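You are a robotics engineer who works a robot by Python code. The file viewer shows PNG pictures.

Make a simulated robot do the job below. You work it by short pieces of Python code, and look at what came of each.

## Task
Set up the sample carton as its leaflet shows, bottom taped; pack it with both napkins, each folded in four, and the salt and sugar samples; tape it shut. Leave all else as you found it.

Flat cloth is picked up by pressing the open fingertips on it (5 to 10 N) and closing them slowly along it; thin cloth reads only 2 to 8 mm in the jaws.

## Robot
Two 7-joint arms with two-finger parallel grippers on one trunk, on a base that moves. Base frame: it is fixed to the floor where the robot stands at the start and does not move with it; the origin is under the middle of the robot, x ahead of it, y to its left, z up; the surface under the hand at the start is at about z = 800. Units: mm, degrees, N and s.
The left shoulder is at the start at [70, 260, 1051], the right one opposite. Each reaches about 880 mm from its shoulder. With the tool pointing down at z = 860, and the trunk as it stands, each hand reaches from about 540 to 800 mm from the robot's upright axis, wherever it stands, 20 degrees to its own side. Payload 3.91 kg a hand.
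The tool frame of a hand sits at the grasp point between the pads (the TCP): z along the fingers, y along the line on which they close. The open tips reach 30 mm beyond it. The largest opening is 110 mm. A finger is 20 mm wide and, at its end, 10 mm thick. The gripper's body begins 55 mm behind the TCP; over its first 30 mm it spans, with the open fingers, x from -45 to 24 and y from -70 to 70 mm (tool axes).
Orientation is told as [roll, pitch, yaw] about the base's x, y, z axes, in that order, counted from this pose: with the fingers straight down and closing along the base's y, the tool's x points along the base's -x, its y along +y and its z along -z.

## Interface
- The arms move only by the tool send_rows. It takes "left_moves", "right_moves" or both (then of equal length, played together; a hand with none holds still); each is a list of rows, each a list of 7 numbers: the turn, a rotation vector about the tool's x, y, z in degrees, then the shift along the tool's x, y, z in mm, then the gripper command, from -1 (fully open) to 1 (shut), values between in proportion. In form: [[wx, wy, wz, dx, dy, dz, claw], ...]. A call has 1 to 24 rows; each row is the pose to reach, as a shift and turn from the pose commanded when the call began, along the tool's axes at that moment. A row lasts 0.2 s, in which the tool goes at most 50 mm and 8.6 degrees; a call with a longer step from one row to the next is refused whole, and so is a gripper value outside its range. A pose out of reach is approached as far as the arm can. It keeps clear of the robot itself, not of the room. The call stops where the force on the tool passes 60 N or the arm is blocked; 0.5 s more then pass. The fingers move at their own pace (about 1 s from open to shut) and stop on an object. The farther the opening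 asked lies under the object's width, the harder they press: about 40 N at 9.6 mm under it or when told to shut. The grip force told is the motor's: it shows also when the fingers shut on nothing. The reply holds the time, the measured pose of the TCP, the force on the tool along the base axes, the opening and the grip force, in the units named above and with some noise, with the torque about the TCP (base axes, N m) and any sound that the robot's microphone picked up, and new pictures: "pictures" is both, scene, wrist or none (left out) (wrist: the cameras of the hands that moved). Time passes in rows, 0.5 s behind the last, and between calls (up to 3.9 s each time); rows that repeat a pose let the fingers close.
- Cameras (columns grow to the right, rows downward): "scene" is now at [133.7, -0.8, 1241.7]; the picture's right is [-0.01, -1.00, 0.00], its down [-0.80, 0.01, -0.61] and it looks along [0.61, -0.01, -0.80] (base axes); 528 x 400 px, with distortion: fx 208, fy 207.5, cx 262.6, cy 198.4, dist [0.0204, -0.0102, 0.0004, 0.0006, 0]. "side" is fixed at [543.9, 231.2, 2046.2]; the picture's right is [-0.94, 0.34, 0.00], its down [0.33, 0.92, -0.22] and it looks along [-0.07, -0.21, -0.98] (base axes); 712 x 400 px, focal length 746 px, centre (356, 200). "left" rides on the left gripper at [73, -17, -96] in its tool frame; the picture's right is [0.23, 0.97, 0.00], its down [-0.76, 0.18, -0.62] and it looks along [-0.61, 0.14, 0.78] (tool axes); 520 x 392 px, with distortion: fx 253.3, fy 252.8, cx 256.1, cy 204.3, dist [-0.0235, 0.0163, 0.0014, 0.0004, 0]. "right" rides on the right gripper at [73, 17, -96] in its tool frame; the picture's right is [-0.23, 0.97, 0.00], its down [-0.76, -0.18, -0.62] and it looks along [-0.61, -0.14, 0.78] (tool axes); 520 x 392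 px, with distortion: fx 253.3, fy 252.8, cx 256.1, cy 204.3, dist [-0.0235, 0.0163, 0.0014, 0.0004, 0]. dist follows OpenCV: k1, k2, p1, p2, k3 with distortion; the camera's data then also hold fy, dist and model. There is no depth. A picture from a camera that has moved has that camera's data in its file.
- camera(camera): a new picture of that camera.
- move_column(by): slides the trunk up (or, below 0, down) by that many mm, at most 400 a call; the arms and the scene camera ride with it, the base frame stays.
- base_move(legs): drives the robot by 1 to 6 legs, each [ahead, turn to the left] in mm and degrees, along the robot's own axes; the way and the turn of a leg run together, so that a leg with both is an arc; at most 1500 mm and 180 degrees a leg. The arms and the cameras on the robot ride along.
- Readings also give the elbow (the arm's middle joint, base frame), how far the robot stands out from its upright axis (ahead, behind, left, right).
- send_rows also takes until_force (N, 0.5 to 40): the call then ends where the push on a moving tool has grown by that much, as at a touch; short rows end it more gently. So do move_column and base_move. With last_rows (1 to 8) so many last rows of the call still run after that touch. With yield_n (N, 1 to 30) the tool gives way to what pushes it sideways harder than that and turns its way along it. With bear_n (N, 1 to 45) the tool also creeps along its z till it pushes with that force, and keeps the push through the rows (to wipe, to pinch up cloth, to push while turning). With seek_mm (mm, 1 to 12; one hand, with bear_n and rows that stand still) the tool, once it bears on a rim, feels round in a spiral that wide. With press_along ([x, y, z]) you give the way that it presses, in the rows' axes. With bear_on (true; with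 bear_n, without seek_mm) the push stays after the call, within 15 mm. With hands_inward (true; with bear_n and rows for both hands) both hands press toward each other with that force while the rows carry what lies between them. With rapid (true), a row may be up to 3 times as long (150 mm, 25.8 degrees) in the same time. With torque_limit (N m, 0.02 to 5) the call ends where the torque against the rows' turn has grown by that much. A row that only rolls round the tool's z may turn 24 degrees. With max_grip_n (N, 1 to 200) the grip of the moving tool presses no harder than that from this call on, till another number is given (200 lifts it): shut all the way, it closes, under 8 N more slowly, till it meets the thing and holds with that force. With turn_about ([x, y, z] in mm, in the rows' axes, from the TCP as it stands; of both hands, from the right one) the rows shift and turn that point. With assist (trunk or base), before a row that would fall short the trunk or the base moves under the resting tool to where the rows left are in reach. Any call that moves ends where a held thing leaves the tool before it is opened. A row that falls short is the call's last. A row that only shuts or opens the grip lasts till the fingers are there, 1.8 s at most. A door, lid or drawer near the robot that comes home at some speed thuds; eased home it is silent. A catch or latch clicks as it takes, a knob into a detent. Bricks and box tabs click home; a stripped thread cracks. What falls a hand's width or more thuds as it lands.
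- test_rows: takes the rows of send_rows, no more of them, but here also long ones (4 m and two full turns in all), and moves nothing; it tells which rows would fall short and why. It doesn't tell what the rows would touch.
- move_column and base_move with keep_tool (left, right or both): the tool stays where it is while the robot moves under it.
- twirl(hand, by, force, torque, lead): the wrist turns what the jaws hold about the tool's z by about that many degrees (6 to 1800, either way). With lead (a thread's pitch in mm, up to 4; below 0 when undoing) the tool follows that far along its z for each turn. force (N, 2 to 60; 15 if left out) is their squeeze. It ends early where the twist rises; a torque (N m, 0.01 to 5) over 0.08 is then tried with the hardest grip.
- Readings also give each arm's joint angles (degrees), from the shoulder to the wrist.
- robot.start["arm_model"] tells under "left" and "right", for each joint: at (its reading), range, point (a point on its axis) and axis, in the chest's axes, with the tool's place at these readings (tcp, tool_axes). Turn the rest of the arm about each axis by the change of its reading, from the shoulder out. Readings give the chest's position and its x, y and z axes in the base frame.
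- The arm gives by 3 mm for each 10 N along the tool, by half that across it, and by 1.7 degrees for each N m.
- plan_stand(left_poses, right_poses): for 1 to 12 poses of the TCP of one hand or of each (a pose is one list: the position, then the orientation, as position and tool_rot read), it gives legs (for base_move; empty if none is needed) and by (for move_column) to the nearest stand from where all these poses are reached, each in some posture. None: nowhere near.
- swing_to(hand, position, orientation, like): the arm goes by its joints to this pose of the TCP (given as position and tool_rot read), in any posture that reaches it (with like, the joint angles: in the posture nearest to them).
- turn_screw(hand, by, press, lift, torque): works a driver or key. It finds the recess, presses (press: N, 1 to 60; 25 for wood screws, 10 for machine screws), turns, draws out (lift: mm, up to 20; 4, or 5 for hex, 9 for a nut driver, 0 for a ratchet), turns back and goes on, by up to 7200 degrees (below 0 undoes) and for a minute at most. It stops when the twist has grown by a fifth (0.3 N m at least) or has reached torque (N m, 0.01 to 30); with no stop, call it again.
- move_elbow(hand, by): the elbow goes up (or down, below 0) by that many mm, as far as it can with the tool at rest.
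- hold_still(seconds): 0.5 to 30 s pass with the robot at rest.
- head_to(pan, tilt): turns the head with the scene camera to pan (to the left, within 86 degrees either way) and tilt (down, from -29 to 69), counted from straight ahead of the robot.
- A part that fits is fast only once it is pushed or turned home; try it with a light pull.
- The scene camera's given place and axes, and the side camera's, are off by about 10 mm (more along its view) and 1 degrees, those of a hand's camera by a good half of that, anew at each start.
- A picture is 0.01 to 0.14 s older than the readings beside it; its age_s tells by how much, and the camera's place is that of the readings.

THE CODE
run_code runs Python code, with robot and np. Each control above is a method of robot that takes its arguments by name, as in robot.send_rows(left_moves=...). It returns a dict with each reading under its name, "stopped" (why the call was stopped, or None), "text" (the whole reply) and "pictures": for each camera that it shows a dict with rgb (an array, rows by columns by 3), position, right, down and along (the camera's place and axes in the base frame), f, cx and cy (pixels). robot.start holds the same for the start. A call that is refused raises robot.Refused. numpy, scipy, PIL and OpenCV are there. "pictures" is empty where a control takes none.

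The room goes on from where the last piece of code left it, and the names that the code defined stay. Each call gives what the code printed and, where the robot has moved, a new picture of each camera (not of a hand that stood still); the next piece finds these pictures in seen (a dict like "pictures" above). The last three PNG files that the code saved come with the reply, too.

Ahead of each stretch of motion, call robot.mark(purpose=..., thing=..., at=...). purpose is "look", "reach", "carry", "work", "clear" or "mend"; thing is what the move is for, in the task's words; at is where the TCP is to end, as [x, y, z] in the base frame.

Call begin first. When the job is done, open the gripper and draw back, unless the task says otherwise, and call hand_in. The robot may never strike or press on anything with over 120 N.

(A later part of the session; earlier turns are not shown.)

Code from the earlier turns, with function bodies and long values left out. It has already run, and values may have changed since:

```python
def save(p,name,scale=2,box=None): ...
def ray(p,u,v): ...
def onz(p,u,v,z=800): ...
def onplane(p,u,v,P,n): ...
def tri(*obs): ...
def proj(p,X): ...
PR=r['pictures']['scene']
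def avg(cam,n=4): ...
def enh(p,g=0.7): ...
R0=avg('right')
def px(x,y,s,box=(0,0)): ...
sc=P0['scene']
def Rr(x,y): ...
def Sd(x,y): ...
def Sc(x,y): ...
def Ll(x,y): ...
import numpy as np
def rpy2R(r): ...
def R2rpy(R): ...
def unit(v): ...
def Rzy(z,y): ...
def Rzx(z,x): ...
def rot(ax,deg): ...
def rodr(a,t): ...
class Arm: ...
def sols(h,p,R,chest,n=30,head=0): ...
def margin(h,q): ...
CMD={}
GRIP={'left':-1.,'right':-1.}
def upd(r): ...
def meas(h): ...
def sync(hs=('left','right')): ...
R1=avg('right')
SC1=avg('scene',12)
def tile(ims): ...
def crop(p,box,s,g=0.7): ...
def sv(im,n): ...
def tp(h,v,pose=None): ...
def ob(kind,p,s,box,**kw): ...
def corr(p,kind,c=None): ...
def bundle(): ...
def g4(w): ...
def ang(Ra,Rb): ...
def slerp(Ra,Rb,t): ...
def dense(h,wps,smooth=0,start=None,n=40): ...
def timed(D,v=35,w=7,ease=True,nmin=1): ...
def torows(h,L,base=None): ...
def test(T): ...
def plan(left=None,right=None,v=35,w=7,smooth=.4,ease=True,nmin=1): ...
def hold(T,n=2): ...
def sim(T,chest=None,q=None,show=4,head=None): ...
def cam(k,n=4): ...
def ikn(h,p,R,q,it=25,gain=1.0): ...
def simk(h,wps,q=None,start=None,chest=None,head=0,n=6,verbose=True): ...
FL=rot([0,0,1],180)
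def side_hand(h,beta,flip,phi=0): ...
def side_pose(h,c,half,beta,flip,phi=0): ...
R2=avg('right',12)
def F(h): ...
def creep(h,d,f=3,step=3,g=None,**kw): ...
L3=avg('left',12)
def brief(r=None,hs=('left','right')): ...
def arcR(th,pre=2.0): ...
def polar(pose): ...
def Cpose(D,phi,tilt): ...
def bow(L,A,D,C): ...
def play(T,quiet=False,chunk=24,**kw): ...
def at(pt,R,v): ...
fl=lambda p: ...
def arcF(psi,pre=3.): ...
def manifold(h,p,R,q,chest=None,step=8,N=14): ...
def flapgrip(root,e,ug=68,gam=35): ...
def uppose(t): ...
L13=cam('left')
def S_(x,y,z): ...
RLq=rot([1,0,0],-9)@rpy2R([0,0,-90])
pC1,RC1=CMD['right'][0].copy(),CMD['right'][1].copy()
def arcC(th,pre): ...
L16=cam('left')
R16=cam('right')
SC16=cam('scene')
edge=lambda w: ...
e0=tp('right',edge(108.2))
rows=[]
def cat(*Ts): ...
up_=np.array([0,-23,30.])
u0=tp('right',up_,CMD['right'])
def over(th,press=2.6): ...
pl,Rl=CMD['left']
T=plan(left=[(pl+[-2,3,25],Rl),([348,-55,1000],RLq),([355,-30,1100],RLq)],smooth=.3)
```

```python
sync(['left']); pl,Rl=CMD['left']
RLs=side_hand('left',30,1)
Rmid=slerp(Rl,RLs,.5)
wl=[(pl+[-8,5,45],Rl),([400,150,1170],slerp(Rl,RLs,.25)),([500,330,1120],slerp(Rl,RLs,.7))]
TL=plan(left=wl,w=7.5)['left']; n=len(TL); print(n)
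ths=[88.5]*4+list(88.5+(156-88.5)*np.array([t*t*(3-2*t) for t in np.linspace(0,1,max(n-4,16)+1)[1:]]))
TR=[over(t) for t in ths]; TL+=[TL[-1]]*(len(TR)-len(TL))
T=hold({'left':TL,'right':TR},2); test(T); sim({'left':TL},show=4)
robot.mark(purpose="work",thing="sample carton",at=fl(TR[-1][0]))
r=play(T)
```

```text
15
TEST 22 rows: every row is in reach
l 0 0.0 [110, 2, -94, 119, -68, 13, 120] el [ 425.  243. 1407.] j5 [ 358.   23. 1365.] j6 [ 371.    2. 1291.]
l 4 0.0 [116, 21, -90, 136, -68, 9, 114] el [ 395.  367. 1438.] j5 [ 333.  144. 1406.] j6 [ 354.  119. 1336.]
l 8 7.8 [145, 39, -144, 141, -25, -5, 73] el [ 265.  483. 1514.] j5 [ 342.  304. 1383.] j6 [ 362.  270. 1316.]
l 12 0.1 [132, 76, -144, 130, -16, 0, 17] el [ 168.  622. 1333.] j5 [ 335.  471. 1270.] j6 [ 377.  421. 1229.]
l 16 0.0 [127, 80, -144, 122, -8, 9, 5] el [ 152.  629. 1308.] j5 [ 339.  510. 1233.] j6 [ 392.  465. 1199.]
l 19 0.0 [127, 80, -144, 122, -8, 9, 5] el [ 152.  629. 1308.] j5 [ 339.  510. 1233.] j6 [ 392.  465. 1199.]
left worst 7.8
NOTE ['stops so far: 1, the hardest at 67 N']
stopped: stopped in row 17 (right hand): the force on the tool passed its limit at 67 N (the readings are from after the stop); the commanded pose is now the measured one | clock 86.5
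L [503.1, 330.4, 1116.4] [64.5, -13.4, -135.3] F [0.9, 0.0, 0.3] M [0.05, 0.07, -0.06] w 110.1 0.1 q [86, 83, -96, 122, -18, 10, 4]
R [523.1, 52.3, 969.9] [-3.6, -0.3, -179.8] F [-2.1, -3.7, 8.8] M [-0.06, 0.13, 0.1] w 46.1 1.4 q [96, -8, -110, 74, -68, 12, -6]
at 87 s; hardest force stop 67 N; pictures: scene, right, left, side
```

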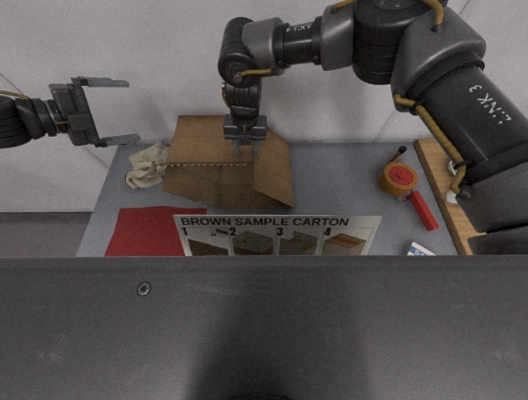

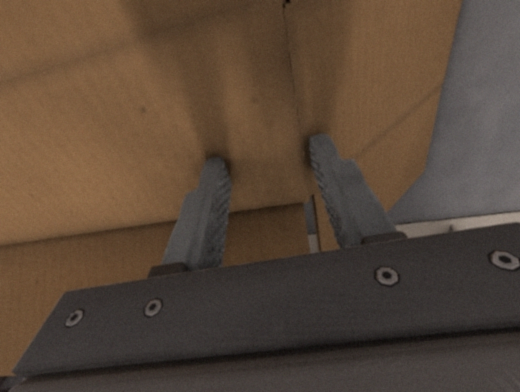

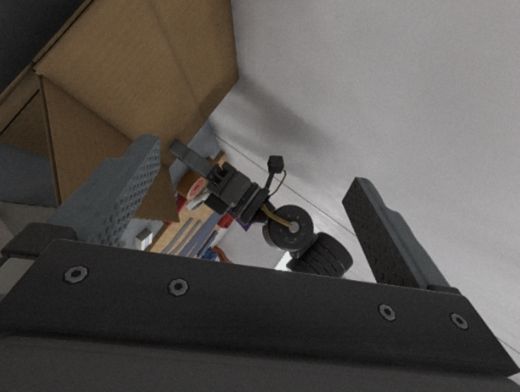

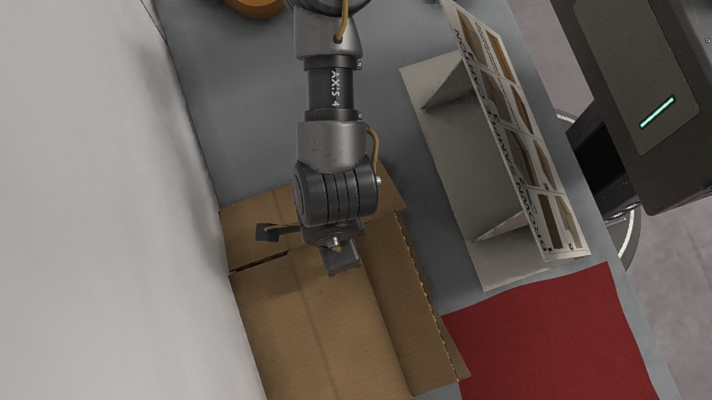

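```python
sync(); pr,Rr0=CMD['right']; u1=tp('right',up_); print(u1)
rows=[]
for th,dz in[(133,1),(128,2),(122,3),(115,4),(108,5),(102,7),(97,10),(95,20)]:
    t=np.radians(th); pt=np.array([u1[0],u1[1]-192*(np.cos(t)-np.cos(np.radians(135.5))),805.5+192*np.sin(t)+dz])
    rows.append((at(pt,Rr0,up_),Rr0,GRIP['right']))
rows+= [(rows[-1][0]+[0,-20,20],Rr0,GRIP['right']),(rows[-1][0]+[0,-50,30],Rr0,GRIP['right'])]
robot.mark(purpose="clear",thing="sample carton",at=fl(rows[-1][0]))
r=play({'right':rows})
L17=cam('left');R17=cam('right');SC17=cam('scene');SD17=cam('side'); sv(crop(SC17,(160,80,380,225),6),'b.png')
```

```text
[522.9  77.1 941.4]
NOTE ['stops so far: 1, the hardest at 67 N']
stopped: None | clock 89.6
R [523.2, -119.3, 1070.3] [-4.1, -0.1, -179.9] F [0.3, -0.1, 0.1] M [0.0, 0.04, 0.0] w 45.6 0.0 q [109, 18, -110, 100, -69, 16, -7]
at 90 s; pictures: scene, right, side, b.png
```

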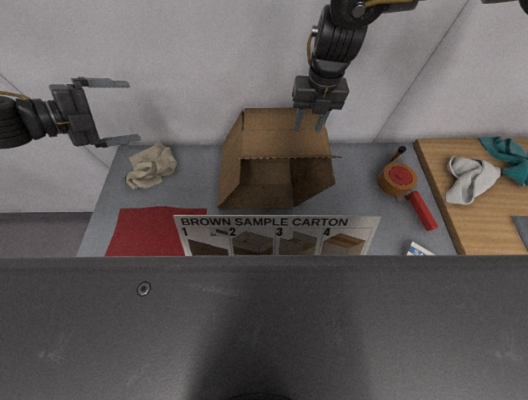

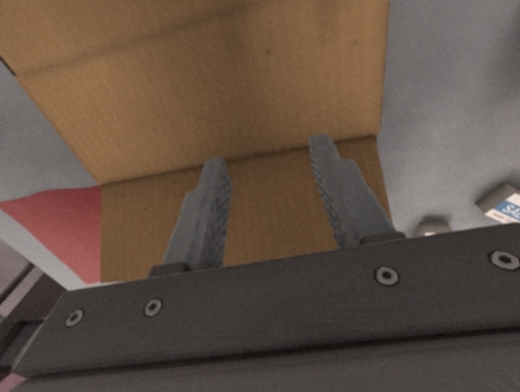

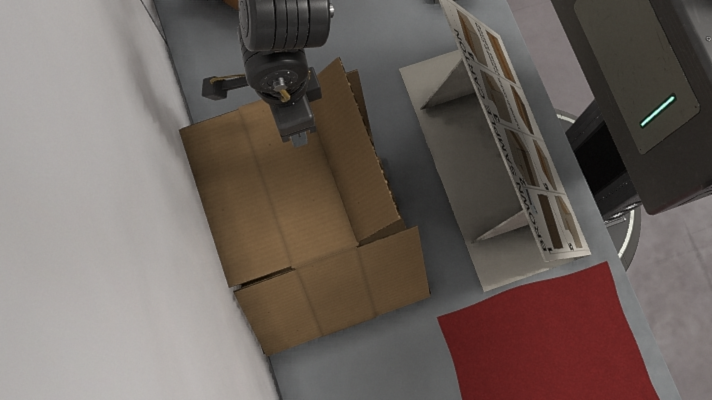

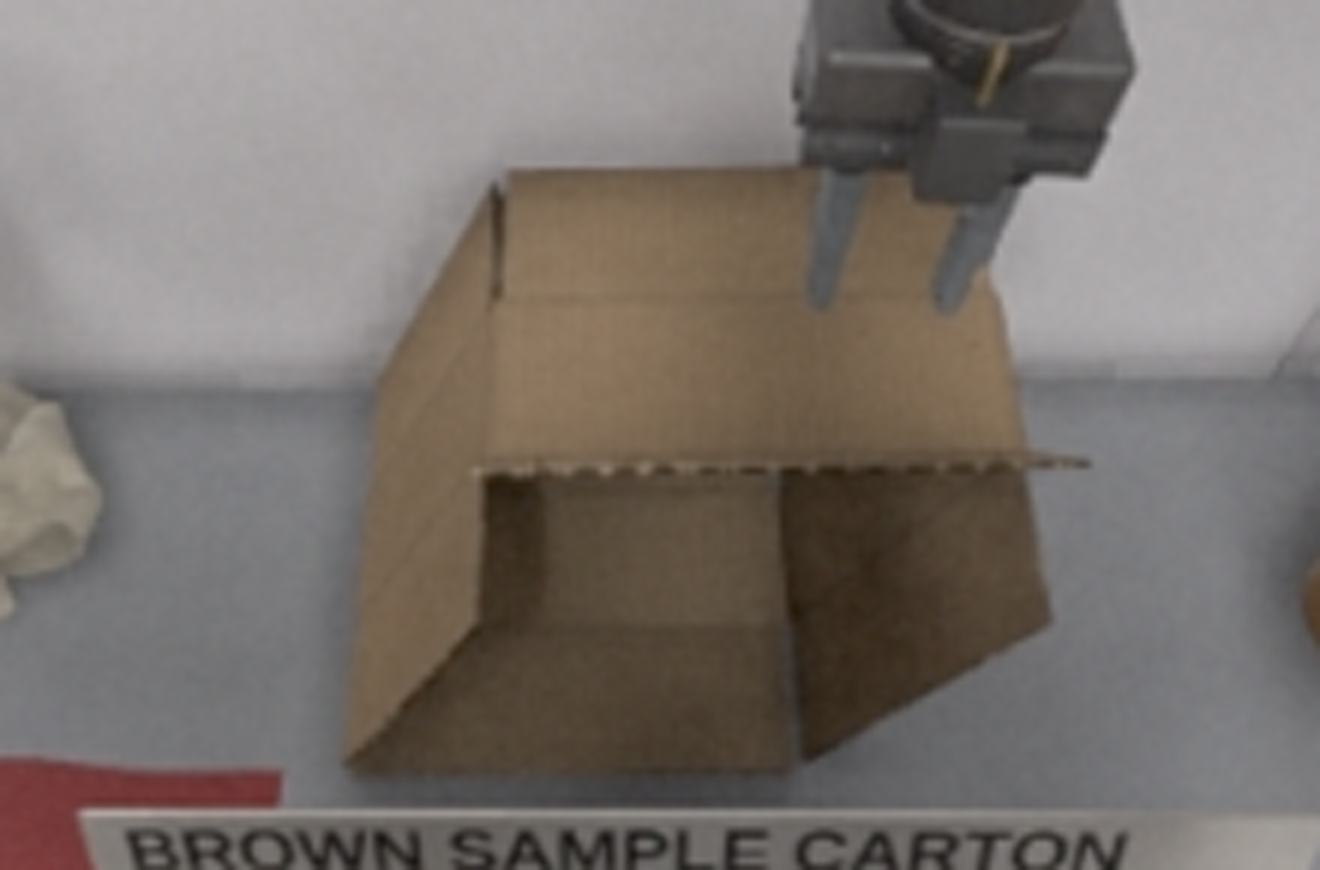

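```python
def C6(x,y): return (SC17,*px(x,y,6,(160,80)))
print('D near',tri((R17,102,185),(SD17,358,246)),'D far',tri((R17,15,75),(SD17,292,268)),'C near',tri((R17,376,135),(SD17,321,85)))
print('A near',onz(SD17,430,294,802),onz(*C6(348,768),802),'B near',onz(*C6(795,770),802),'A crn',onz(SD17,375,317,802),onz(SD17,320,336,802))
print('flap tip',tri(C6(1092,463),(SD17,340,57)))
```

```text
D near (array([490.1,  65.6, 966.3]), [1.4, 1.4]) D far (array([593.1,  64.3, 968. ]), [0.2, 0.2]) C near (array([ 456. , -211.9,  908.9]), [0.3, 0.3])
A near [398.1 156.9 802. ] [400.3 158.5 802. ] B near [396.1 -97.8 802. ] A crn [497.2 161.6 802. ] [592.9 160.1 802. ]
flap tip (array([ 426.4, -191.2, 1044.1]), [0.9, 0.9])
at 90 s; pictures: none, as the robot has not moved
```

```python
cR2=corr(R2,'right'); cR1=corr(R1,'right'); cS1=corr(SC1,'scene'); csc=corr(sc,'scene'); cPR=corr(PR,'scene'); cL3=corr(L3,'left'); cR0=corr(R0,'right')
g=lambda x,y:(cR2,*px(x,y,10,(255,170)))
l3=lambda x,y:(cL3,*px(x,y,10,(420,15)))
for z in (850,856,862):
    print(z,'roller c',onz(*g(1432,622),z),'roller R',onz(*g(1515,610),z),'hub',onz(*g(605,590),z),'roll L/R',onz(*g(228,570),z),onz(*g(975,545),z))
print('tail top@roller',onz(*g(1480,555),850),'tail top@blade',onz(*g(1312,535),850),'blade inner',onz(*g(1272,590),852))
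print('tail bot@roller',onz(*g(1345,372),803),'tail bot@blade',onz(*g(1200,358),803))
print('blade top tri',tri(g(1305,520),l3(870,368)),'blade bot tri',tri(g(1200,358),l3(600,305)))
s1=lambda x,y:(cS1,*px(x,y,10,(370,138))); r1_=lambda x,y:(cR1,*px(x-1024,y,7,(40,65))); pr_=lambda x,y:(cPR,*px(x-750,y,10,(205,115)))
print('butt outer top',tri(s1(682,890),r1_(1065,125),pr_(1632,420)))
print('butt inner bot',tri(s1(570,935),r1_(1178,72),pr_(1600,527)))
print('neck outer top',tri(s1(470,537),r1_(1440,545),pr_(1262,318)))
print('plate corner',tri(g(110,515),r1_(1592,390),s1(285,650)))
sv(crop(L13,(150,115,320,200),9),'a.png'); sv(crop(L12 if 0 else avg('right'),(400,150,520,260),6),'b.png')
```

```text
850 roller c [ 604.7 -503.9  850. ] roller R [ 616.2 -505.1  850. ] hub [ 490.8 -463.5  850. ] roll L/R [ 438.4 -443.9  850. ] [ 543.6 -471.1  850. ]
856 roller c [ 602.6 -498.7  856. ] roller R [ 613.9 -499.9  856. ] hub [ 490.9 -459.1  856. ] roll L/R [ 439.5 -439.8  856. ] [ 542.7 -466.5  856. ]
862 roller c [ 600.6 -493.5  862. ] roller R [ 611.6 -494.7  862. ] hub [ 491.  -454.7  862. ] roll L/R [ 440.6 -435.8  862. ] [ 541.8 -462.   862. ]
tail top@roller [ 612.  -493.6  850. ] tail top@blade [ 589.6 -483.2  850. ] blade inner [ 582.7 -489.8  852. ]
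tail bot@roller [ 611.5 -490.2  803. ] tail bot@blade [ 590.  -480.9  803. ]
blade top tri (array([ 589.4, -478.3,  852.7]), [1.2, 1.2]) blade bot tri (array([ 590. , -478.7,  806.3]), [0.8, 0.8])
butt outer top (array([ 310.9, -524. ,  847.6]), [1.6, 0.8, 1.2])
butt inner bot (array([ 308. , -508.9,  817.6]), [1.1, 0.4, 0.7])
neck outer top (array([ 436.2, -506.3,  842.8]), [1.2, 0.5, 1.6])
plate corner (array([ 414.1, -459.4,  803.5]), [0.8, 1.0, 1.2])
at 90 s; pictures: a.png, b.png
```

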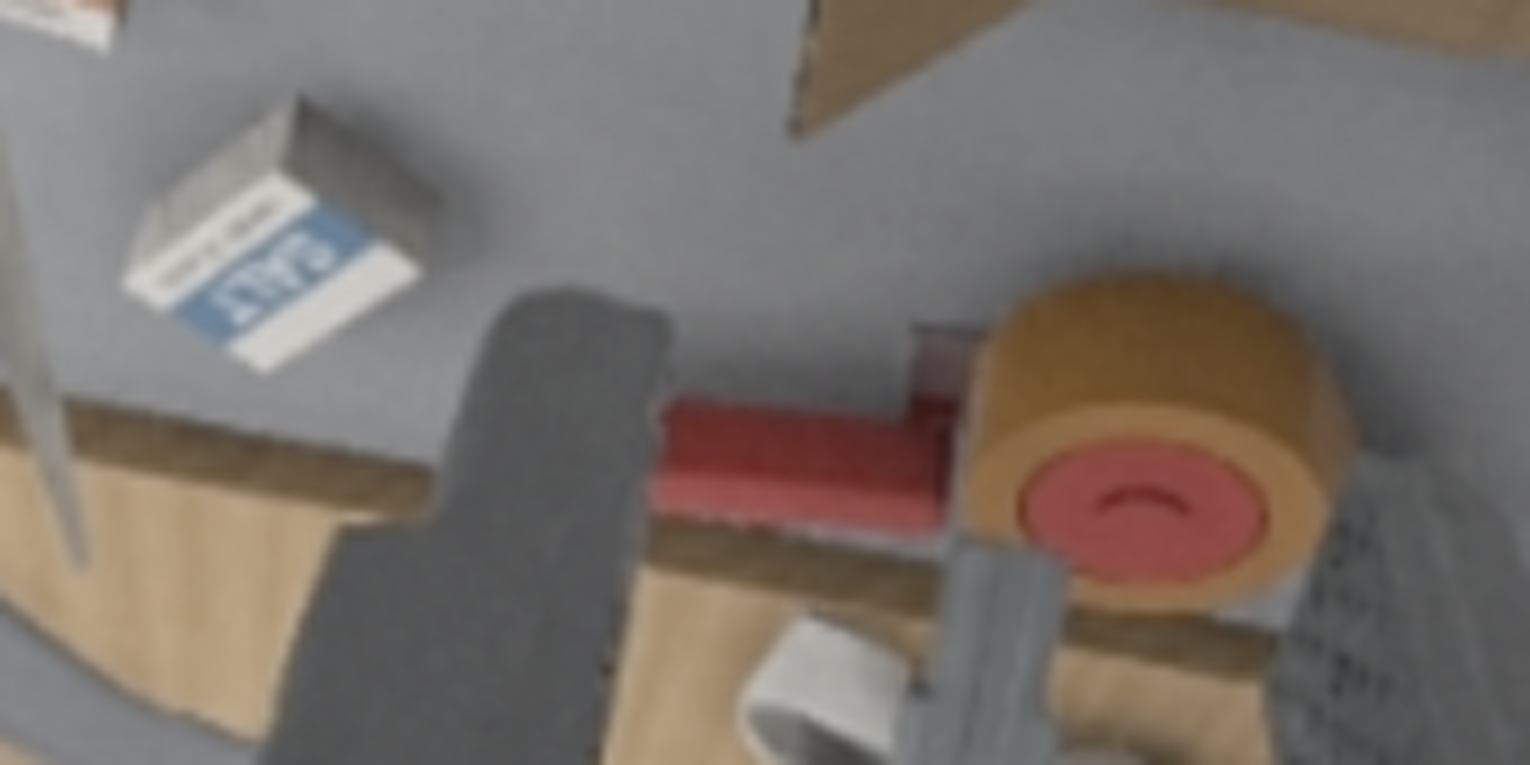

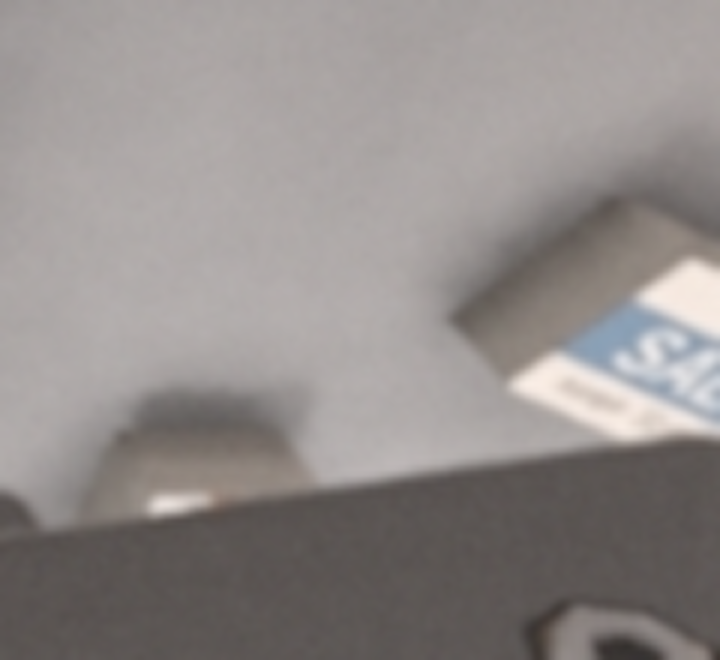

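```python
G0=np.array([603,-500,829.]); ga=unit([489.7-603,-461.2+500,0]); gb=np.array([ga[1],-ga[0],0]); RG0=np.stack([ga,gb,np.cross(ga,gb)],1)
hd=unit([128,19,0])
def gunGrasp(lam,s=398,z=837):
    l=np.radians(lam); zt=hd*np.sin(l)+np.array([0,0,-np.cos(l)]); xt=hd*np.cos(l)+np.array([0,0,np.sin(l)])
    return np.array([s,-497-(436-s)*19/128,z]),Rzx(zt,xt)
def gunPose(roller,eta,grasp,t=(0,1,0)):
    t=np.array(t,float); Z=np.array([0,0,1.]); e=np.radians(eta)
    a=np.cos(e)*t+np.sin(e)*Z; b=-np.sin(e)*t+np.cos(e)*Z; RG=np.stack([a,b,np.cross(a,b)],1); M=RG@RG0.T
    return np.array(roller,float)+M@(grasp[0]-G0),M@grasp[1]
gr=gunGrasp(40)
for cx,cz in((0,1275),(-100,1275),(0,1200)):
  for yc in(0,-100):
    print('chest',cx,cz,'yc',yc)
    q0,e=ikn('right',gr[0]-[cx,0,cz],gr[1],np.array([40,60,-80,120,0,0,-40.]),40); print('  pick',round(e),q0.round())
    simk('right',[(gr[0]+[0,0,150],gr[1]),gunPose([475,yc-130,1030],115,gr),gunPose([475,yc+130,1012],115,gr),gunPose([475,yc+142,965],80,gr),gunPose([475,yc+142,870],80,gr),gunPose([475,yc-130,915],115,gr)],q=q0,start=gr,chest=[cx,0,cz])
```

```text
chest 0 1275 yc 0
  pick 0 [   8.   83.  -61.  111.    2.  -21. -101.]
  r 1 err 0 marg 16 [23, 101, -59, 128, -14, -21, -84] el [  65. -636. 1326.] j5 [ 237. -554. 1190.] j6 [ 277. -521. 1133.]
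  r 2 err 46 marg 3 [163, -5, -144, 141, -35, -19, -148] el [ 206. -210. 1626.] j5 [ 287. -124. 1424.] j6 [ 328. -140. 1360.]
  r 3 err 15 marg 3 [133, -20, -101, 105, -81, -7, -147] el [ 325. -102. 1508.] j5 [ 277.  102. 1404.] j6 [ 329.   99. 1346.]
  r 4 err 163 marg 3 [118, -20, -98, 100, -81, -19, -169] el [ 376. -102. 1434.] j5 [ 314.  113. 1365.] j6 [ 349.  114. 1296.]
  r 5 err 171 marg 3 [102, -20, -102, 98, -81, -33, -169] el [ 409. -102. 1342.] j5 [ 343.  113. 1276.] j6 [ 360.  108. 1200.]
  r 6 err 121 marg 3 [139, -14, -144, 141, -50, -36, -131] el [ 326. -154. 1534.] j5 [ 313.  -94. 1308.] j6 [ 339. -132. 1246.]
chest 0 1275 yc -100
  pick 0 [   8.   83.  -61.  111.    2.  -21. -101.]
  r 1 err 0 marg 16 [23, 101, -59, 128, -14, -21, -84] el [  65. -636. 1326.] j5 [ 237. -554. 1190.] j6 [ 277. -521. 1133.]
  r 2 err 41 marg 3 [158, 22, -144, 141, -46, -16, -169] el [ 228. -383. 1598.] j5 [ 313. -231. 1442.] j6 [ 351. -239. 1374.]
  r 3 err 22 marg 3 [144, -14, -112, 123, -69, -8, -136] el [ 289. -138. 1560.] j5 [ 268.   26. 1393.] j6 [ 321.   16. 1338.]
  r 4 err 108 marg 3 [125, -20, -105, 104, -81, -10, -169] el [ 357. -103. 1467.] j5 [ 307.  100. 1360.] j6 [ 351.   91. 1297.]
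  r 5 err 119 marg 3 [109, -20, -110, 102, -81, -23, -169] el [ 400. -103. 1378.] j5 [ 339.   98. 1274.] j6 [ 367.   83. 1203.]
  r 6 err 80 marg 3 [134, 20, -144, 141, -51, -38, -165] el [ 346. -375. 1509.] j5 [ 359. -225. 1330.] j6 [ 368. -241. 1254.]
chest -100 1275 yc 0
  pick 0 [ 29.  74. -64.  98. -15. -19. -97.]
  r 1 err 0 marg 30 [41, 84, -55, 114, -39, -19, -82] el [  23. -634. 1240.] j5 [ 237. -552. 1191.] j6 [ 277. -521. 1133.]
  r 2 err 0 marg 5 [137, 15, -122, 124, -65, -20, -167] el [ 235. -335. 1536.] j5 [ 282. -136. 1422.] j6 [ 321. -144. 1356.]
  r 3 err 0 marg 3 [124, -20, -105, 84, -80, -13, -167] el [ 260. -103. 1463.] j5 [ 275.  122. 1400.] j6 [ 321.  116. 1338.]
  r 4 err 167 marg 3 [113, -20, -103, 91, -81, -30, -169] el [ 289. -102. 1406.] j5 [ 261.  120. 1337.] j6 [ 293.  114. 1266.]
  r 5 err 173 marg 3 [100, -20, -106, 89, -81, -41, -169] el [ 312. -103. 1326.] j5 [ 281.  118. 1255.] j6 [ 298.  109. 1180.]
  r 6 err 116 marg 3 [122, 11, -128, 125, -66, -37, -159] el [ 298. -306. 1461.] j5 [ 301. -125. 1313.] j6 [ 321. -144. 1241.]
chest -100 1275 yc -100
  pick 0 [ 29.  74. -64.  98. -15. -19. -97.]
  r 1 err 0 marg 30 [41, 84, -55, 114, -39, -19, -82] el [  23. -634. 1240.] j5 [ 237. -552. 1191.] j6 [ 277. -521. 1133.]
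  r 2 err 21 marg 3 [148, 18, -144, 130, -49, -25, -169] el [ 185. -363. 1571.] j5 [ 276. -213. 1416.] j6 [ 311. -225. 1348.]
  r 3 err 7 marg 3 [135, -10, -119, 106, -65, -11, -157] el [ 239. -169. 1526.] j5 [ 272.   24. 1398.] j6 [ 321.   16. 1338.]
  r 4 err 107 marg 3 [119, -20, -111, 95, -81, -22, -169] el [ 277. -104. 1433.] j5 [ 262.  105. 1328.] j6 [ 303.   89. 1264.]
  r 5 err 113 marg 3 [105, -20, -115, 92, -81, -33, -169] el [ 307. -104. 1353.] j5 [ 285.  103. 1246.] j6 [ 311.   83. 1176.]
  r 6 err 61 marg 3 [130, 20, -144, 131, -51, -42, -169] el [ 265. -370. 1487.] j5 [ 304. -218. 1313.] j6 [ 316. -233. 1238.]
chest 0 1200 yc 0
  pick 0 [  9.  93. -56. 121.  -3. -23. -93.]
  r 1 err 0 marg 11 [43, 105, -58, 133, -34, -15, -74] el [  31. -632. 1266.] j5 [ 237. -546. 1194.] j6 [ 277. -520. 1133.]
  r 2 err 51 marg 3 [-44, 144, 90, 140, -81, -4, -169] el [ 294. -458. 1434.] j5 [ 277. -225. 1417.] j6 [ 330. -213. 1362.]
  r 3 err 247 marg 3 [-63, 144, 114, 141, -81, -9, -169] el [ 352. -460. 1358.] j5 [ 287. -239. 1401.] j6 [ 330. -203. 1348.]
  r 4 err 422 marg 3 [-63, 144, 110, 141, -81, -4, -169] el [ 353. -459. 1357.] j5 [ 294. -235. 1393.] j6 [ 336. -203. 1337.]
  r 5 err 443 marg 3 [-63, 144, 104, 141, -81, -4, -169] el [ 355. -458. 1354.] j5 [ 307. -230. 1375.] j6 [ 347. -204. 1314.]
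  r 6 err 375 marg 3 [-61, 144, 88, 141, -81, -18, -169] el [ 355. -458. 1354.] j5 [ 332. -225. 1333.] j6 [ 364. -216. 1264.]
chest 0 1200 yc -100
  pick 0 [  9.  93. -56. 121.  -3. -23. -93.]
  r 1 err 0 marg 11 [43, 105, -58, 133, -34, -15, -74] el [  31. -632. 1266.] j5 [ 237. -546. 1194.] j6 [ 277. -520. 1133.]
  r 2 err 26 marg 3 [-28, 144, 67, 141, -74, -4, -169] el [ 232. -460. 1480.] j5 [ 272. -238. 1415.] j6 [ 327. -242. 1360.]
  r 3 err 162 marg 3 [-63, 144, 109, 141, -81, -11, -169] el [ 353. -459. 1356.] j5 [ 295. -235. 1391.] j6 [ 337. -203. 1334.]
  r 4 err 338 marg 3 [-63, 144, 106, 141, -81, -6, -169] el [ 354. -459. 1355.] j5 [ 302. -232. 1382.] j6 [ 343. -203. 1323.]
  r 5 err 359 marg 3 [-63, 144, 99, 141, -81, -6, -169] el [ 356. -458. 1352.] j5 [ 316. -227. 1362.] j6 [ 353. -206. 1297.]
  r 6 err 293 marg 3 [-51, 144, 72, 141, -81, -17, -167] el [ 326. -459. 1397.] j5 [ 333. -234. 1334.] j6 [ 367. -242. 1265.]
at 90 s; pictures: none, as the robot has not moved
```

```python
for lam in(45,):
 gr=gunGrasp(lam); tt=(0,-1,0)
 for cx,cz in((0,1275),(0,1380),(-80,1380)):
  for yc in(0,-60):
    print('lam',lam,'chest',cx,cz,'yc',yc)
    q0,e=ikn('right',gr[0]-[cx,0,cz],gr[1],np.array([40,60,-80,120,0,0,-40.]),40); print('  pick',round(e),q0.round())
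    simk('right',[(gr[0]+[40,30,170],gr[1]),gunPose([475,-250,1050],70,gr,tt),gunPose([475,yc+130,1012],70,gr,tt),gunPose([475,yc-130,1012],105,gr,tt),gunPose([475,yc-142,965],76,gr,tt),gunPose([475,yc-142,870],76,gr,tt),gunPose([475,yc+130,915],70,gr,tt)],q=q0,start=gr,chest=[cx,0,cz])
```

```text
lam 45 chest 0 1275 yc 0
  pick 0 [   7.   83.  -64.  110.   13.  -20. -105.]
  r 1 err 0 marg 15 [23, 96, -50, 129, -20, -26, -81] el [  83. -639. 1295.] j5 [ 265. -532. 1194.] j6 [ 305. -492. 1141.]
  r 2 err 70 marg 3 [127, 39, -144, 81, -81, 84, -82] el [ 329. -486. 1437.] j5 [ 545. -425. 1372.] j6 [ 551. -468. 1308.]
  r 3 err 43 marg 3 [104, 12, -107, 74, -49, 76, -23] el [ 438. -308. 1354.] j5 [ 582. -126. 1325.] j6 [ 617. -100. 1261.]
  r 4 err 14 marg 3 [129, 5, -144, 81, -53, 90, -26] el [ 379. -278. 1495.] j5 [ 555. -153. 1405.] j6 [ 605. -176. 1351.]
  r 5 err 10 marg 3 [115, 21, -144, 75, -76, 90, -77] el [ 406. -381. 1404.] j5 [ 597. -295. 1299.] j6 [ 609. -343. 1240.]
  r 6 err 7 marg 3 [103, 20, -144, 69, -71, 85, -77] el [ 428. -373. 1332.] j5 [ 609. -299. 1204.] j6 [ 616. -344. 1142.]
  r 7 err 0 marg 10 [95, 9, -111, 70, -51, 71, -32] el [ 447. -293. 1296.] j5 [ 591. -119. 1235.] j6 [ 617. -100. 1164.]
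lam 45 chest 0 1275 yc -60
  pick 0 [   7.   83.  -64.  110.   13.  -20. -105.]
  r 1 err 0 marg 15 [23, 96, -50, 129, -20, -26, -81] el [  83. -639. 1295.] j5 [ 265. -532. 1194.] j6 [ 305. -492. 1141.]
  r 2 err 70 marg 3 [127, 39, -144, 81, -81, 84, -82] el [ 329. -486. 1437.] j5 [ 545. -425. 1372.] j6 [ 551. -468. 1308.]
  r 3 err 48 marg 3 [106, 18, -111, 78, -51, 78, -28] el [ 427. -350. 1366.] j5 [ 581. -178. 1327.] j6 [ 617. -160. 1261.]
  r 4 err 45 marg 3 [129, 10, -144, 82, -76, 85, -50] el [ 378. -309. 1491.] j5 [ 559. -189. 1402.] j6 [ 592. -238. 1352.]
  r 5 err 29 marg 3 [116, 29, -144, 77, -81, 84, -83] el [ 386. -426. 1403.] j5 [ 585. -353. 1304.] j6 [ 588. -402. 1244.]
  r 6 err 26 marg 3 [103, 26, -144, 68, -81, 81, -90] el [ 415. -408. 1331.] j5 [ 605. -351. 1207.] j6 [ 599. -403. 1150.]
  r 7 err 6 marg 3 [97, 16, -114, 74, -53, 73, -38] el [ 441. -335. 1307.] j5 [ 592. -171. 1236.] j6 [ 617. -160. 1164.]
lam 45 chest 0 1380 yc 0
  pick 0 [  10.   69.  -74.   92.   19.  -13. -108.]
  r 1 err 0 marg 25 [13, 85, -55, 119, -3, -27, -97] el [ 100. -635. 1327.] j5 [ 259. -535. 1187.] j6 [ 305. -492. 1141.]
  r 2 err 51 marg 3 [113, 37, -144, 75, -81, 79, -91] el [ 370. -471. 1479.] j5 [ 575. -424. 1377.] j6 [ 568. -470. 1315.]
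  r 3 err 32 marg 3 [94, 9, -111, 69, -51, 71, -33] el [ 448. -291. 1396.] j5 [ 592. -118. 1332.] j6 [ 617. -100. 1261.]
  r 4 err 0 marg 5 [116, 4, -142, 77, -61, 82, -35] el [ 421. -270. 1524.] j5 [ 581. -144. 1408.] j6 [ 617. -175. 1348.]
  r 5 err 1 marg 3 [102, 20, -144, 68, -71, 85, -78] el [ 430. -371. 1429.] j5 [ 610. -299. 1299.] j6 [ 617. -344. 1237.]
  r 6 err 2 marg 3 [90, 17, -144, 57, -65, 82, -78] el [ 436. -356. 1352.] j5 [ 611. -300. 1206.] j6 [ 615. -344. 1143.]
  r 7 err 0 marg 8 [85, 4, -118, 59, -51, 71, -43] el [ 447. -258. 1335.] j5 [ 597. -107. 1238.] j6 [ 617. -100. 1164.]
lam 45 chest 0 1380 yc -60
  pick 0 [  10.   69.  -74.   92.   19.  -13. -108.]
  r 1 err 0 marg 25 [13, 85, -55, 119, -3, -27, -97] el [ 100. -635. 1327.] j5 [ 259. -535. 1187.] j6 [ 305. -492. 1141.]
  r 2 err 51 marg 3 [113, 37, -144, 75, -81, 79, -91] el [ 370. -471. 1479.] j5 [ 575. -424. 1377.] j6 [ 568. -470. 1315.]
  r 3 err 30 marg 3 [96, 15, -114, 74, -54, 72, -39] el [ 441. -333. 1406.] j5 [ 593. -171. 1334.] j6 [ 617. -160. 1261.]
  r 4 err 3 marg 3 [114, 8, -144, 74, -81, 79, -58] el [ 424. -293. 1513.] j5 [ 596. -181. 1400.] j6 [ 614. -236. 1348.]
  r 5 err 18 marg 3 [102, 25, -144, 67, -81, 81, -90] el [ 417. -406. 1427.] j5 [ 607. -351. 1301.] j6 [ 599. -403. 1245.]
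  r 6 err 24 marg 3 [91, 23, -144, 60, -66, 79, -82] el [ 425. -394. 1362.] j5 [ 603. -353. 1216.] j6 [ 602. -397. 1152.]
  r 7 err 8 marg 3 [87, 10, -120, 63, -54, 71, -49] el [ 445. -301. 1344.] j5 [ 601. -160. 1240.] j6 [ 617. -160. 1164.]
lam 45 chest -80 1380 yc 0
  pick 0 [  23.   64.  -75.   83.    8.  -11. -105.]
  r 1 err 0 marg 36 [30, 76, -59, 108, -18, -25, -94] el [  64. -620. 1285.] j5 [ 259. -532. 1189.] j6 [ 305. -492. 1141.]
  r 2 err 85 marg 3 [108, 31, -144, 59, -76, 88, -88] el [ 315. -439. 1460.] j5 [ 533. -424. 1377.] j6 [ 534. -472. 1317.]
  r 3 err 5 marg 3 [91, 2, -132, 44, 20, 93, 20] el [ 369. -249. 1363.] j5 [ 563. -153. 1274.] j6 [ 617. -100. 1261.]
  r 4 err 44 marg 3 [112, 1, -144, 61, -63, 87, -40] el [ 349. -248. 1501.] j5 [ 539. -141. 1416.] j6 [ 579. -179. 1362.]
  r 5 err 41 marg 3 [100, 17, -144, 54, -59, 91, -67] el [ 356. -355. 1416.] j5 [ 559. -307. 1311.] j6 [ 582. -347. 1249.]
  r 6 err 41 marg 3 [88, 14, -144, 43, -56, 89, -69] el [ 359. -337. 1339.] j5 [ 559. -306. 1220.] j6 [ 578. -348. 1158.]
  r 7 err 29 marg 3 [79, -4, -136, 27, 8, 97, 3] el [ 355. -209. 1289.] j5 [ 556. -137. 1194.] j6 [ 617. -100. 1164.]
lam 45 chest -80 1380 yc -60
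  pick 0 [  23.   64.  -75.   83.    8.  -11. -105.]
  r 1 err 0 marg 36 [30, 76, -59, 108, -18, -25, -94] el [  64. -620. 1285.] j5 [ 259. -532. 1189.] j6 [ 305. -492. 1141.]
  r 2 err 85 marg 3 [108, 31, -144, 59, -76, 88, -88] el [ 315. -439. 1460.] j5 [ 533. -424. 1377.] j6 [ 534. -472. 1317.]
  r 3 err 8 marg 3 [89, 8, -133, 45, 38, 97, 34] el [ 367. -293. 1354.] j5 [ 565. -217. 1255.] j6 [ 617. -160. 1261.]
  r 4 err 19 marg 3 [100, 16, -144, 50, 60, 112, 72] el [ 357. -348. 1417.] j5 [ 569. -308. 1324.] j6 [ 609. -246. 1348.]
  r 5 err 14 marg 3 [89, 27, -144, 40, 37, 112, 17] el [ 335. -415. 1349.] j5 [ 543. -439. 1244.] j6 [ 612. -406. 1238.]
  r 6 err 10 marg 3 [76, 22, -144, 24, 32, 112, 6] el [ 331. -383. 1268.] j5 [ 535. -429. 1162.] j6 [ 607. -406. 1146.]
  r 7 err 0 marg 3 [82, 3, -138, 36, 15, 95, 5] el [ 362. -263. 1305.] j5 [ 558. -200. 1193.] j6 [ 617. -160. 1164.]
at 90 s; pictures: none, as the robot has not moved
```

```python
def gunGrasp(lam,flip=0,s=398,z=837):
    l=np.radians(lam); zt=hd*np.sin(l)+np.array([0,0,-np.cos(l)]); xt=hd*np.cos(l)+np.array([0,0,np.sin(l)])
    return np.array([s,-497-(436-s)*19/128,z]),Rzx(zt,-xt if flip else xt)
def bestq(h,pose,chest,head,seeds):
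    Rc=rot([0,0,1],head); best=(-999,None)
    for q in seeds:
        q,e=ikn(h,Rc.T@(pose[0]-chest),Rc.T@pose[1],q,it=12); m=margin(h,q) if e<1 else -e
        if m>best[0]: best=(m,q)
        if m>12: break
    return best
import itertools,time
t0=time.time(); out=[]
for (lam,flip,phi),yc,(cx,hdg),cz in itertools.product([(28,1,90),(28,1,110),(45,0,225),(30,0,240),(45,0,250)],(-120,-40),[(0,0),(-90,0),(0,15),(-90,15),(0,-15)],(1290,1390)):
    gr=gunGrasp(lam,flip); tt=np.array([np.cos(np.radians(phi)),np.sin(np.radians(phi)),0]); c=np.array([475,yc,0]); ch=np.array([cx,0,cz])
    e0=115 if phi<180 else 72
    keys=[gr,gunPose(c-130*tt+[0,0,1030],e0,gr,tt),gunPose(c+130*tt+[0,0,1012],110,gr,tt),gunPose(c+142*tt+[0,0,965],76,gr,tt),gunPose(c+142*tt+[0,0,870],76,gr,tt),gunPose(c-130*tt+[0,0,915],e0,gr,tt)]
    ms=[];q=np.array([40,60,-80,110,0,0,0.])
    for k in keys:
        m,qq=bestq('right',k,ch,hdg,[q,np.array([90,30,-100,100,-40,20,0.])]); ms.append(round(m)); q=qq
        if m<0: break
    out.append((min(ms),lam,flip,phi,yc,cx,hdg,cz,ms))
out.sort(key=lambda o:-o[0])
for o in out[:28]: print(o)
print(time.time()-t0)
```

```text
(28, 45, 0, 225, -120, 0, -15, 1390, [59, 38, 28, 28, 33, 38])
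(26, 30, 0, 240, -40, 0, 0, 1290, [35, 39, 28, 26, 26, 36])
(26, 30, 0, 240, -40, 0, 0, 1390, [51, 37, 27, 26, 26, 35])
(25, 45, 0, 225, -40, -90, 0, 1390, [65, 39, 28, 25, 36, 39])
(24, 45, 0, 225, -120, -90, 0, 1290, [46, 37, 24, 27, 32, 38])
(24, 45, 0, 225, -120, -90, 0, 1390, [65, 38, 24, 33, 35, 38])
(24, 30, 0, 240, -40, 0, 15, 1390, [49, 39, 25, 24, 28, 38])
(23, 45, 0, 250, -40, 0, 0, 1290, [36, 37, 23, 23, 24, 35])
(23, 45, 0, 250, -40, 0, 0, 1390, [54, 36, 23, 24, 25, 34])
(22, 45, 0, 225, -120, 0, -15, 1290, [42, 40, 28, 22, 28, 38])
(22, 30, 0, 240, -40, 0, -15, 1290, [44, 26, 25, 29, 27, 22])
(21, 45, 0, 225, -40, 0, -15, 1390, [59, 39, 31, 21, 31, 36])
(21, 30, 0, 240, -40, -90, 15, 1390, [58, 35, 21, 21, 25, 35])
(20, 45, 0, 225, -40, -90, 0, 1290, [46, 40, 28, 20, 25, 40])
(20, 30, 0, 240, -40, 0, 15, 1290, [32, 39, 25, 20, 24, 38])
(19, 45, 0, 225, -120, -90, 15, 1390, [56, 40, 19, 24, 34, 42])
(19, 45, 0, 250, -40, 0, 15, 1390, [40, 36, 20, 19, 26, 37])
(18, 30, 0, 240, -40, 0, -15, 1390, [60, 23, 23, 27, 26, 18])
(18, 45, 0, 250, -40, 0, -15, 1390, [59, 25, 18, 25, 25, 19])
(17, 45, 0, 225, -120, 0, 0, 1390, [54, 37, 27, 17, 28, 40])
(17, 30, 0, 240, -120, 0, 0, 1390, [51, 34, 21, 17, 20, 33])
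(17, 45, 0, 250, -120, 0, 0, 1390, [54, 33, 17, 17, 19, 33])
(16, 45, 0, 225, -120, -90, 15, 1290, [43, 38, 16, 19, 23, 40])
(16, 30, 0, 240, -40, -90, 15, 1290, [41, 35, 16, 16, 21, 35])
(16, 45, 0, 250, -40, -90, 15, 1390, [56, 34, 16, 18, 23, 34])
(15, 45, 0, 225, -40, -90, 15, 1390, [56, 41, 26, 15, 26, 43])
(15, 45, 0, 225, -40, 0, -15, 1290, [42, 40, 33, 15, 20, 39])
(14, 30, 0, 240, -120, 0, 0, 1290, [35, 36, 16, 14, 17, 34])
6.442185640335083
at 90 s; pictures: none, as the robot has not moved
```

```python
def gunkeys(lam,flip,phi,yc,xc=475,e0=72):
    gr=gunGrasp(lam,flip); tt=np.array([np.cos(np.radians(phi)),np.sin(np.radians(phi)),0]); c=np.array([xc,yc,0])
    return gr,[(gr[0]+[30,30,170],gr[1]),gunPose(c+100*tt+[0,0,1060],e0+20,gr,tt),gunPose(c-130*tt+[0,0,1030],e0,gr,tt),gunPose(c+130*tt+[0,0,1012],110,gr,tt),gunPose(c+142*tt+[0,0,965],76,gr,tt),gunPose(c+142*tt+[0,0,870],76,gr,tt),gunPose(c-130*tt+[0,0,915],e0,gr,tt)]
for lam,phi,yc,ch in[(45,250,-40,(0,0,1390)),(45,270,0,(0,0,1390)),(55,270,0,(0,0,1390)),(45,260,0,(0,0,1390)),(45,240,-20,(0,0,1390))]:
    print(lam,phi,yc,ch); gr,keys=gunkeys(lam,0,phi,yc)
    q0,e=ikn('right',gr[0]-ch,gr[1],np.array([40,60,-80,120,0,0,-40.]),40); print('  pick',round(e),q0.round())
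    simk('right',keys,q=q0,start=gr,chest=ch,n=10)
gr,keys=gunkeys(45,0,250,-40); q=np.array([40,60,-80,110,0,0,0.])
for k in keys:
    m,q=bestq('right',k,np.array([0,0,1390]),0,[q,np.array([90,30,-100,100,-40,20,0.])]); print(round(m),q.round())
```

```text
45 250 -40 (0, 0, 1390)
  pick 0 [  11.   68.  -75.   90.   19.  -12. -108.]
  r 1 err 0 marg 25 [11, 85, -57, 119, 1, -27, -99] el [  98. -635. 1335.] j5 [ 248. -535. 1186.] j6 [ 295. -492. 1141.]
  r 2 err 0 marg 16 [110, 42, -111, 103, -58, 61, -7] el [ 358. -489. 1483.] j5 [ 506. -312. 1447.] j6 [ 534. -295. 1377.]
  r 3 err 0 marg 27 [87, 27, -93, 88, -49, 49, -12] el [ 421. -404. 1370.] j5 [ 558. -216. 1349.] j6 [ 578. -174. 1287.]
  r 4 err 0 marg 23 [110, 27, -120, 96, -61, 61, -1] el [ 403. -405. 1498.] j5 [ 535. -227. 1424.] j6 [ 559. -226. 1350.]
  r 5 err 0 marg 23 [92, 56, -110, 101, -60, 55, -38] el [ 305. -558. 1388.] j5 [ 482. -425. 1313.] j6 [ 491. -412. 1237.]
  r 6 err 0 marg 24 [79, 51, -110, 91, -58, 51, -48] el [ 323. -537. 1332.] j5 [ 493. -422. 1218.] j6 [ 491. -412. 1142.]
  r 7 err 0 marg 26 [77, 23, -97, 78, -50, 46, -26] el [ 420. -378. 1303.] j5 [ 568. -208. 1241.] j6 [ 578. -174. 1172.]
45 270 0 (0, 0, 1390)
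  pick 0 [  11.   68.  -75.   90.   19.  -12. -108.]
  r 1 err 0 marg 25 [11, 85, -57, 119, 1, -27, -99] el [  98. -635. 1335.] j5 [ 248. -535. 1186.] j6 [ 295. -492. 1141.]
  r 2 err 0 marg 9 [117, 13, -138, 79, -59, 84, -40] el [ 413. -324. 1540.] j5 [ 581. -196. 1441.] j6 [ 617. -220. 1377.]
  r 3 err 0 marg 13 [96, 8, -111, 70, -51, 71, -30] el [ 448. -285. 1418.] j5 [ 590. -109. 1357.] j6 [ 617.  -91. 1287.]
  r 4 err 0 marg 3 [115, 0, -144, 75, -59, 82, -30] el [ 422. -242. 1530.] j5 [ 578. -115. 1409.] j6 [ 617. -146. 1350.]
  r 5 err 0 marg 3 [100, 20, -144, 67, -70, 85, -78] el [ 431. -370. 1431.] j5 [ 611. -299. 1299.] j6 [ 617. -344. 1237.]
  r 6 err 3 marg 3 [88, 17, -144, 56, -64, 82, -78] el [ 436. -354. 1354.] j5 [ 610. -301. 1207.] j6 [ 614. -345. 1143.]
  r 7 err 0 marg 5 [85, 2, -119, 57, -50, 71, -41] el [ 447. -248. 1345.] j5 [ 596.  -97. 1246.] j6 [ 617.  -91. 1172.]
55 270 0 (0, 0, 1390)
  pick 0 [   7.   65.  -77.   84.   34.   -6. -110.]
  r 1 err 0 marg 27 [7, 83, -64, 117, 22, -23, -110] el [  93. -633. 1322.] j5 [ 215. -533. 1149.] j6 [ 274. -495. 1116.]
  r 2 err 0 marg 15 [116, 22, -124, 87, -61, 67, -31] el [ 401. -380. 1533.] j5 [ 559. -221. 1466.] j6 [ 592. -229. 1396.]
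  r 3 err 0 marg 23 [93, 15, -101, 80, -51, 54, -24] el [ 443. -330. 1405.] j5 [ 571. -138. 1369.] j6 [ 592. -106. 1302.]
  r 4 err 0 marg 16 [116, 8, -131, 83, -63, 65, -23] el [ 419. -291. 1535.] j5 [ 558. -129. 1438.] j6 [ 592. -149. 1371.]
  r 5 err 0 marg 18 [100, 34, -127, 78, -63, 66, -59] el [ 397. -449. 1429.] j5 [ 580. -343. 1328.] j6 [ 592. -358. 1253.]
  r 6 err 0 marg 21 [88, 29, -126, 68, -62, 63, -66] el [ 411. -425. 1359.] j5 [ 589. -340. 1233.] j6 [ 592. -358. 1158.]
  r 7 err 0 marg 23 [83, 11, -105, 70, -52, 51, -36] el [ 443. -304. 1333.] j5 [ 580. -129. 1260.] j6 [ 592. -106. 1187.]
45 260 0 (0, 0, 1390)
  pick 0 [  11.   68.  -75.   90.   19.  -12. -108.]
  r 1 err 0 marg 25 [11, 85, -57, 119, 1, -27, -99] el [  98. -635. 1335.] j5 [ 248. -535. 1186.] j6 [ 295. -492. 1141.]
  r 2 err 0 marg 14 [113, 28, -119, 92, -60, 69, -20] el [ 397. -412. 1509.] j5 [ 548. -243. 1448.] j6 [ 577. -241. 1377.]
  r 3 err 0 marg 25 [91, 16, -100, 78, -50, 58, -20] el [ 442. -334. 1391.] j5 [ 578. -147. 1354.] j6 [ 599. -114. 1287.]
  r 4 err 0 marg 19 [113, 13, -128, 85, -61, 70, -13] el [ 423. -319. 1516.] j5 [ 560. -155. 1421.] j6 [ 590. -168. 1350.]
  r 5 err 0 marg 21 [97, 40, -121, 88, -62, 64, -49] el [ 375. -485. 1412.] j5 [ 547. -360. 1314.] j6 [ 555. -364. 1237.]
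  r 6 err 0 marg 22 [85, 35, -121, 77, -62, 61, -58] el [ 391. -458. 1347.] j5 [ 557. -355. 1219.] j6 [ 555. -364. 1142.]
  r 7 err 0 marg 24 [81, 11, -106, 66, -52, 57, -33] el [ 441. -302. 1323.] j5 [ 587. -136. 1245.] j6 [ 599. -114. 1172.]
45 240 -20 (0, 0, 1390)
  pick 0 [  11.   68.  -75.   90.   19.  -12. -108.]
  r 1 err 0 marg 25 [11, 85, -57, 119, 1, -27, -99] el [  98. -635. 1335.] j5 [ 248. -535. 1186.] j6 [ 295. -492. 1141.]
  r 2 err 0 marg 14 [102, 48, -97, 115, -53, 48, 14] el [ 342. -520. 1442.] j5 [ 463. -319. 1440.] j6 [ 488. -282. 1377.]
  r 3 err 0 marg 31 [82, 30, -86, 95, -46, 36, -2] el [ 411. -420. 1343.] j5 [ 536. -222. 1342.] j6 [ 553. -170. 1287.]
  r 4 err 0 marg 27 [105, 33, -108, 105, -57, 52, 20] el [ 395. -442. 1466.] j5 [ 505. -240. 1422.] j6 [ 525. -218. 1350.]
  r 5 err 0 marg 26 [76, 65, -91, 117, -53, 41, -18] el [ 252. -590. 1346.] j5 [ 414. -426. 1304.] j6 [ 426. -389. 1237.]
  r 6 err 0 marg 28 [64, 60, -91, 107, -52, 36, -31] el [ 264. -572. 1295.] j5 [ 425. -423. 1211.] j6 [ 426. -389. 1142.]
  r 7 err 0 marg 33 [71, 26, -89, 85, -46, 34, -16] el [ 404. -399. 1277.] j5 [ 544. -217. 1233.] j6 [ 553. -170. 1172.]
25 [ 11.  85. -57. 119.   0. -27. -99.]
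26 [ 110.   42. -111.  103.  -58.   60.   -7.]
36 [ 87.  27. -94.  88. -48.  49. -12.]
23 [ 110.   27. -119.   96.  -61.   61.   -1.]
23 [  92.   56. -110.  101.  -61.   55.  -38.]
25 [  79.   51. -110.   90.  -59.   51.  -48.]
34 [ 77.  23. -97.  78. -50.  46. -26.]
at 90 s; pictures: none, as the robot has not moved
```

```python
BETA=45
def sidep(h,c,Rb,half,beta=BETA,dz=0):
    """hand pose pressing the short wall; box frame as lying (x tube axis, y long, z up)"""
    s=1 if h=='left' else -1; R=side_hand(h,beta,1)
    tip=np.array([0,s*half,dz])+10*R[:,0]
    return np.array(c,float)+Rb@(tip-30*R[:,2]),Rb@R
I3=np.eye(3); cL=np.array([541.5,31.5,897.]); HALF=131.
def boxpath(t):
    ph=90*np.clip((t-0.15)/0.8,0,1); ph=90*(lambda s:s*s*(3-2*s))(ph/90); f=np.radians(ph)
    z=800+146*np.sin(f)+97*np.cos(f)+22*min(1,t/0.15)-12*np.clip((t-.8)/.2,0,1)
    x=541.5-(541.5-470)*min(1,t/0.45)**0.8-2*t
    return np.array([x,31.5*(1-t),z]),rot([0,0,1],-12*np.clip((t-.3)/.7,0,1))@rot([0,1,0],ph)
for t in np.linspace(0,1,11):
    c,Rb=boxpath(t); K=np.array([[sx*146,sy*131,sz*97] for sx in(-1,1) for sy in(-1,1) for sz in(-1,1)]+[[-115,sy*128,170] for sy in(-1,1)])@Rb.T+c
    print(round(t,1),c,'xmin',K[:,0].min().round(),'xmax',K[:,0].max().round(),'zmin',K[:,2].min().round())
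pr,Rr0=CMD['right'];pl,Rl=CMD['left']
preR=sidep('right',cL,I3,HALF+112); preL=sidep('left',cL,I3,HALF+8)
wr=[([520,-250,1085],slerp(Rr0,preR[1],.35),-.7),(preR[0]+[0,-30,90],slerp(Rr0,preR[1],.85),-1),(*preR,-1)]
wl=[(preL[0]+[0,70,130],slerp(Rl,preL[1],.5)),(preL[0]+[0,20,50],preL[1]),(*preL,-1)]
for h,w in(('right',wr),('left',wl)):
    simk(h,w+[sidep(h,cL,I3,HALF)]+[sidep(h,*boxpath(t),HALF) for t in(.3,.6,1)])
T=plan(left=wl,right=wr,w=8); test(T)
```

```text
0.0 [541.5  31.5 897. ] xmin 396.0 xmax 688.0 zmin 800.0
0.1 [519.8  28.4 911.7] xmin 374.0 xmax 666.0 zmin 815.0
0.2 [503.7  25.2 921.6] xmin 356.0 xmax 651.0 zmin 822.0
0.3 [489.2  22.  939.1] xmin 331.0 xmax 648.0 zmin 822.0
0.4 [475.6  18.9 964.7] xmin 301.0 xmax 650.0 zmin 822.0
0.5 [469.   15.8 986.9] xmin 286.0 xmax 652.0 zmin 822.0
0.6 [468.8  12.6 997. ] xmin 293.0 xmax 645.0 zmin 822.0
0.7 [468.6   9.4 993. ] xmin 311.0 xmax 626.0 zmin 822.0
0.8 [468.4   6.3 980.5] xmin 333.0 xmax 637.0 zmin 822.0
0.9 [468.2   3.1 963.7] xmin 347.0 xmax 656.0 zmin 816.0
1.0 [468.   0. 956.] xmin 346.0 xmax 661.0 zmin 810.0
  r 1 err 0 marg 23 [97, 57, -95, 116, -55, 6, -16] el [ 298. -563. 1305.] j5 [ 445. -380. 1306.] j6 [ 472. -345. 1242.]
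  r 2 err 0 marg 26 [10, 52, -21, 110, -27, 6, -45] el [ 139. -554. 1047.] j5 [ 356. -465. 1050.] j6 [ 408. -412. 1028.]
  r 3 err 0 marg 36 [12, 47, -47, 95, 7, 20, -48] el [ 146. -522. 1014.] j5 [ 329. -413.  917.] j6 [ 393. -374.  897.]
  r 4 err 0 marg 46 [14, 35, -51, 98, 6, 8, -56] el [ 166. -461.  971.] j5 [ 335. -312.  906.] j6 [ 393. -262.  897.]
  r 5 err 0 marg 28 [12, 45, -53, 116, 7, -7, -48] el [ 148. -510. 1003.] j5 [ 292. -331.  960.] j6 [ 342. -272.  961.]
  r 6 err 0 marg 9 [49, 55, -66, 135, -35, -31, 35] el [ 258. -556. 1132.] j5 [ 352. -342. 1149.] j6 [ 354. -272. 1116.]
  r 7 err 0 marg 10 [61, 54, -77, 124, -46, -7, 69] el [ 290. -549. 1165.] j5 [ 404. -345. 1156.] j6 [ 407. -287. 1105.]
  l 1 err 0 marg 23 [9, 52, -14, 116, -32, 0, -28] el [ 138.  552. 1047.] j5 [ 351.  461. 1085.] j6 [ 402.  405. 1068.]
  l 2 err 0 marg 29 [14, 50, -48, 105, 7, 11, -46] el [ 153.  533. 1029.] j5 [332. 400. 957.] j6 [393. 353. 947.]
  l 3 err 0 marg 40 [12, 43, -48, 97, 6, 15, -51] el [152. 502. 998.] j5 [331. 377. 913.] j6 [393. 333. 897.]
  l 4 err 0 marg 47 [12, 42, -47, 97, 5, 14, -52] el [152. 496. 994.] j5 [331. 370. 912.] j6 [393. 325. 897.]
  l 5 err 0 marg 28 [12, 52, -54, 116, 9, -2, -44] el [ 141.  540. 1033.] j5 [289. 372. 967.] j6 [342. 316. 961.]
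  l 6 err 0 marg 19 [49, 58, -61, 125, -40, -10, 25] el [ 250.  564. 1142.] j5 [ 390.  377. 1156.] j6 [ 407.  313. 1116.]
  l 7 err 0 marg 23 [77, 43, -91, 97, -51, 23, 45] el [ 359.  496. 1211.] j5 [ 515.  326. 1170.] j6 [ 529.  287. 1105.]
TEST 15 rows: every row is in reach
at 90 s; pictures: scene, side
```

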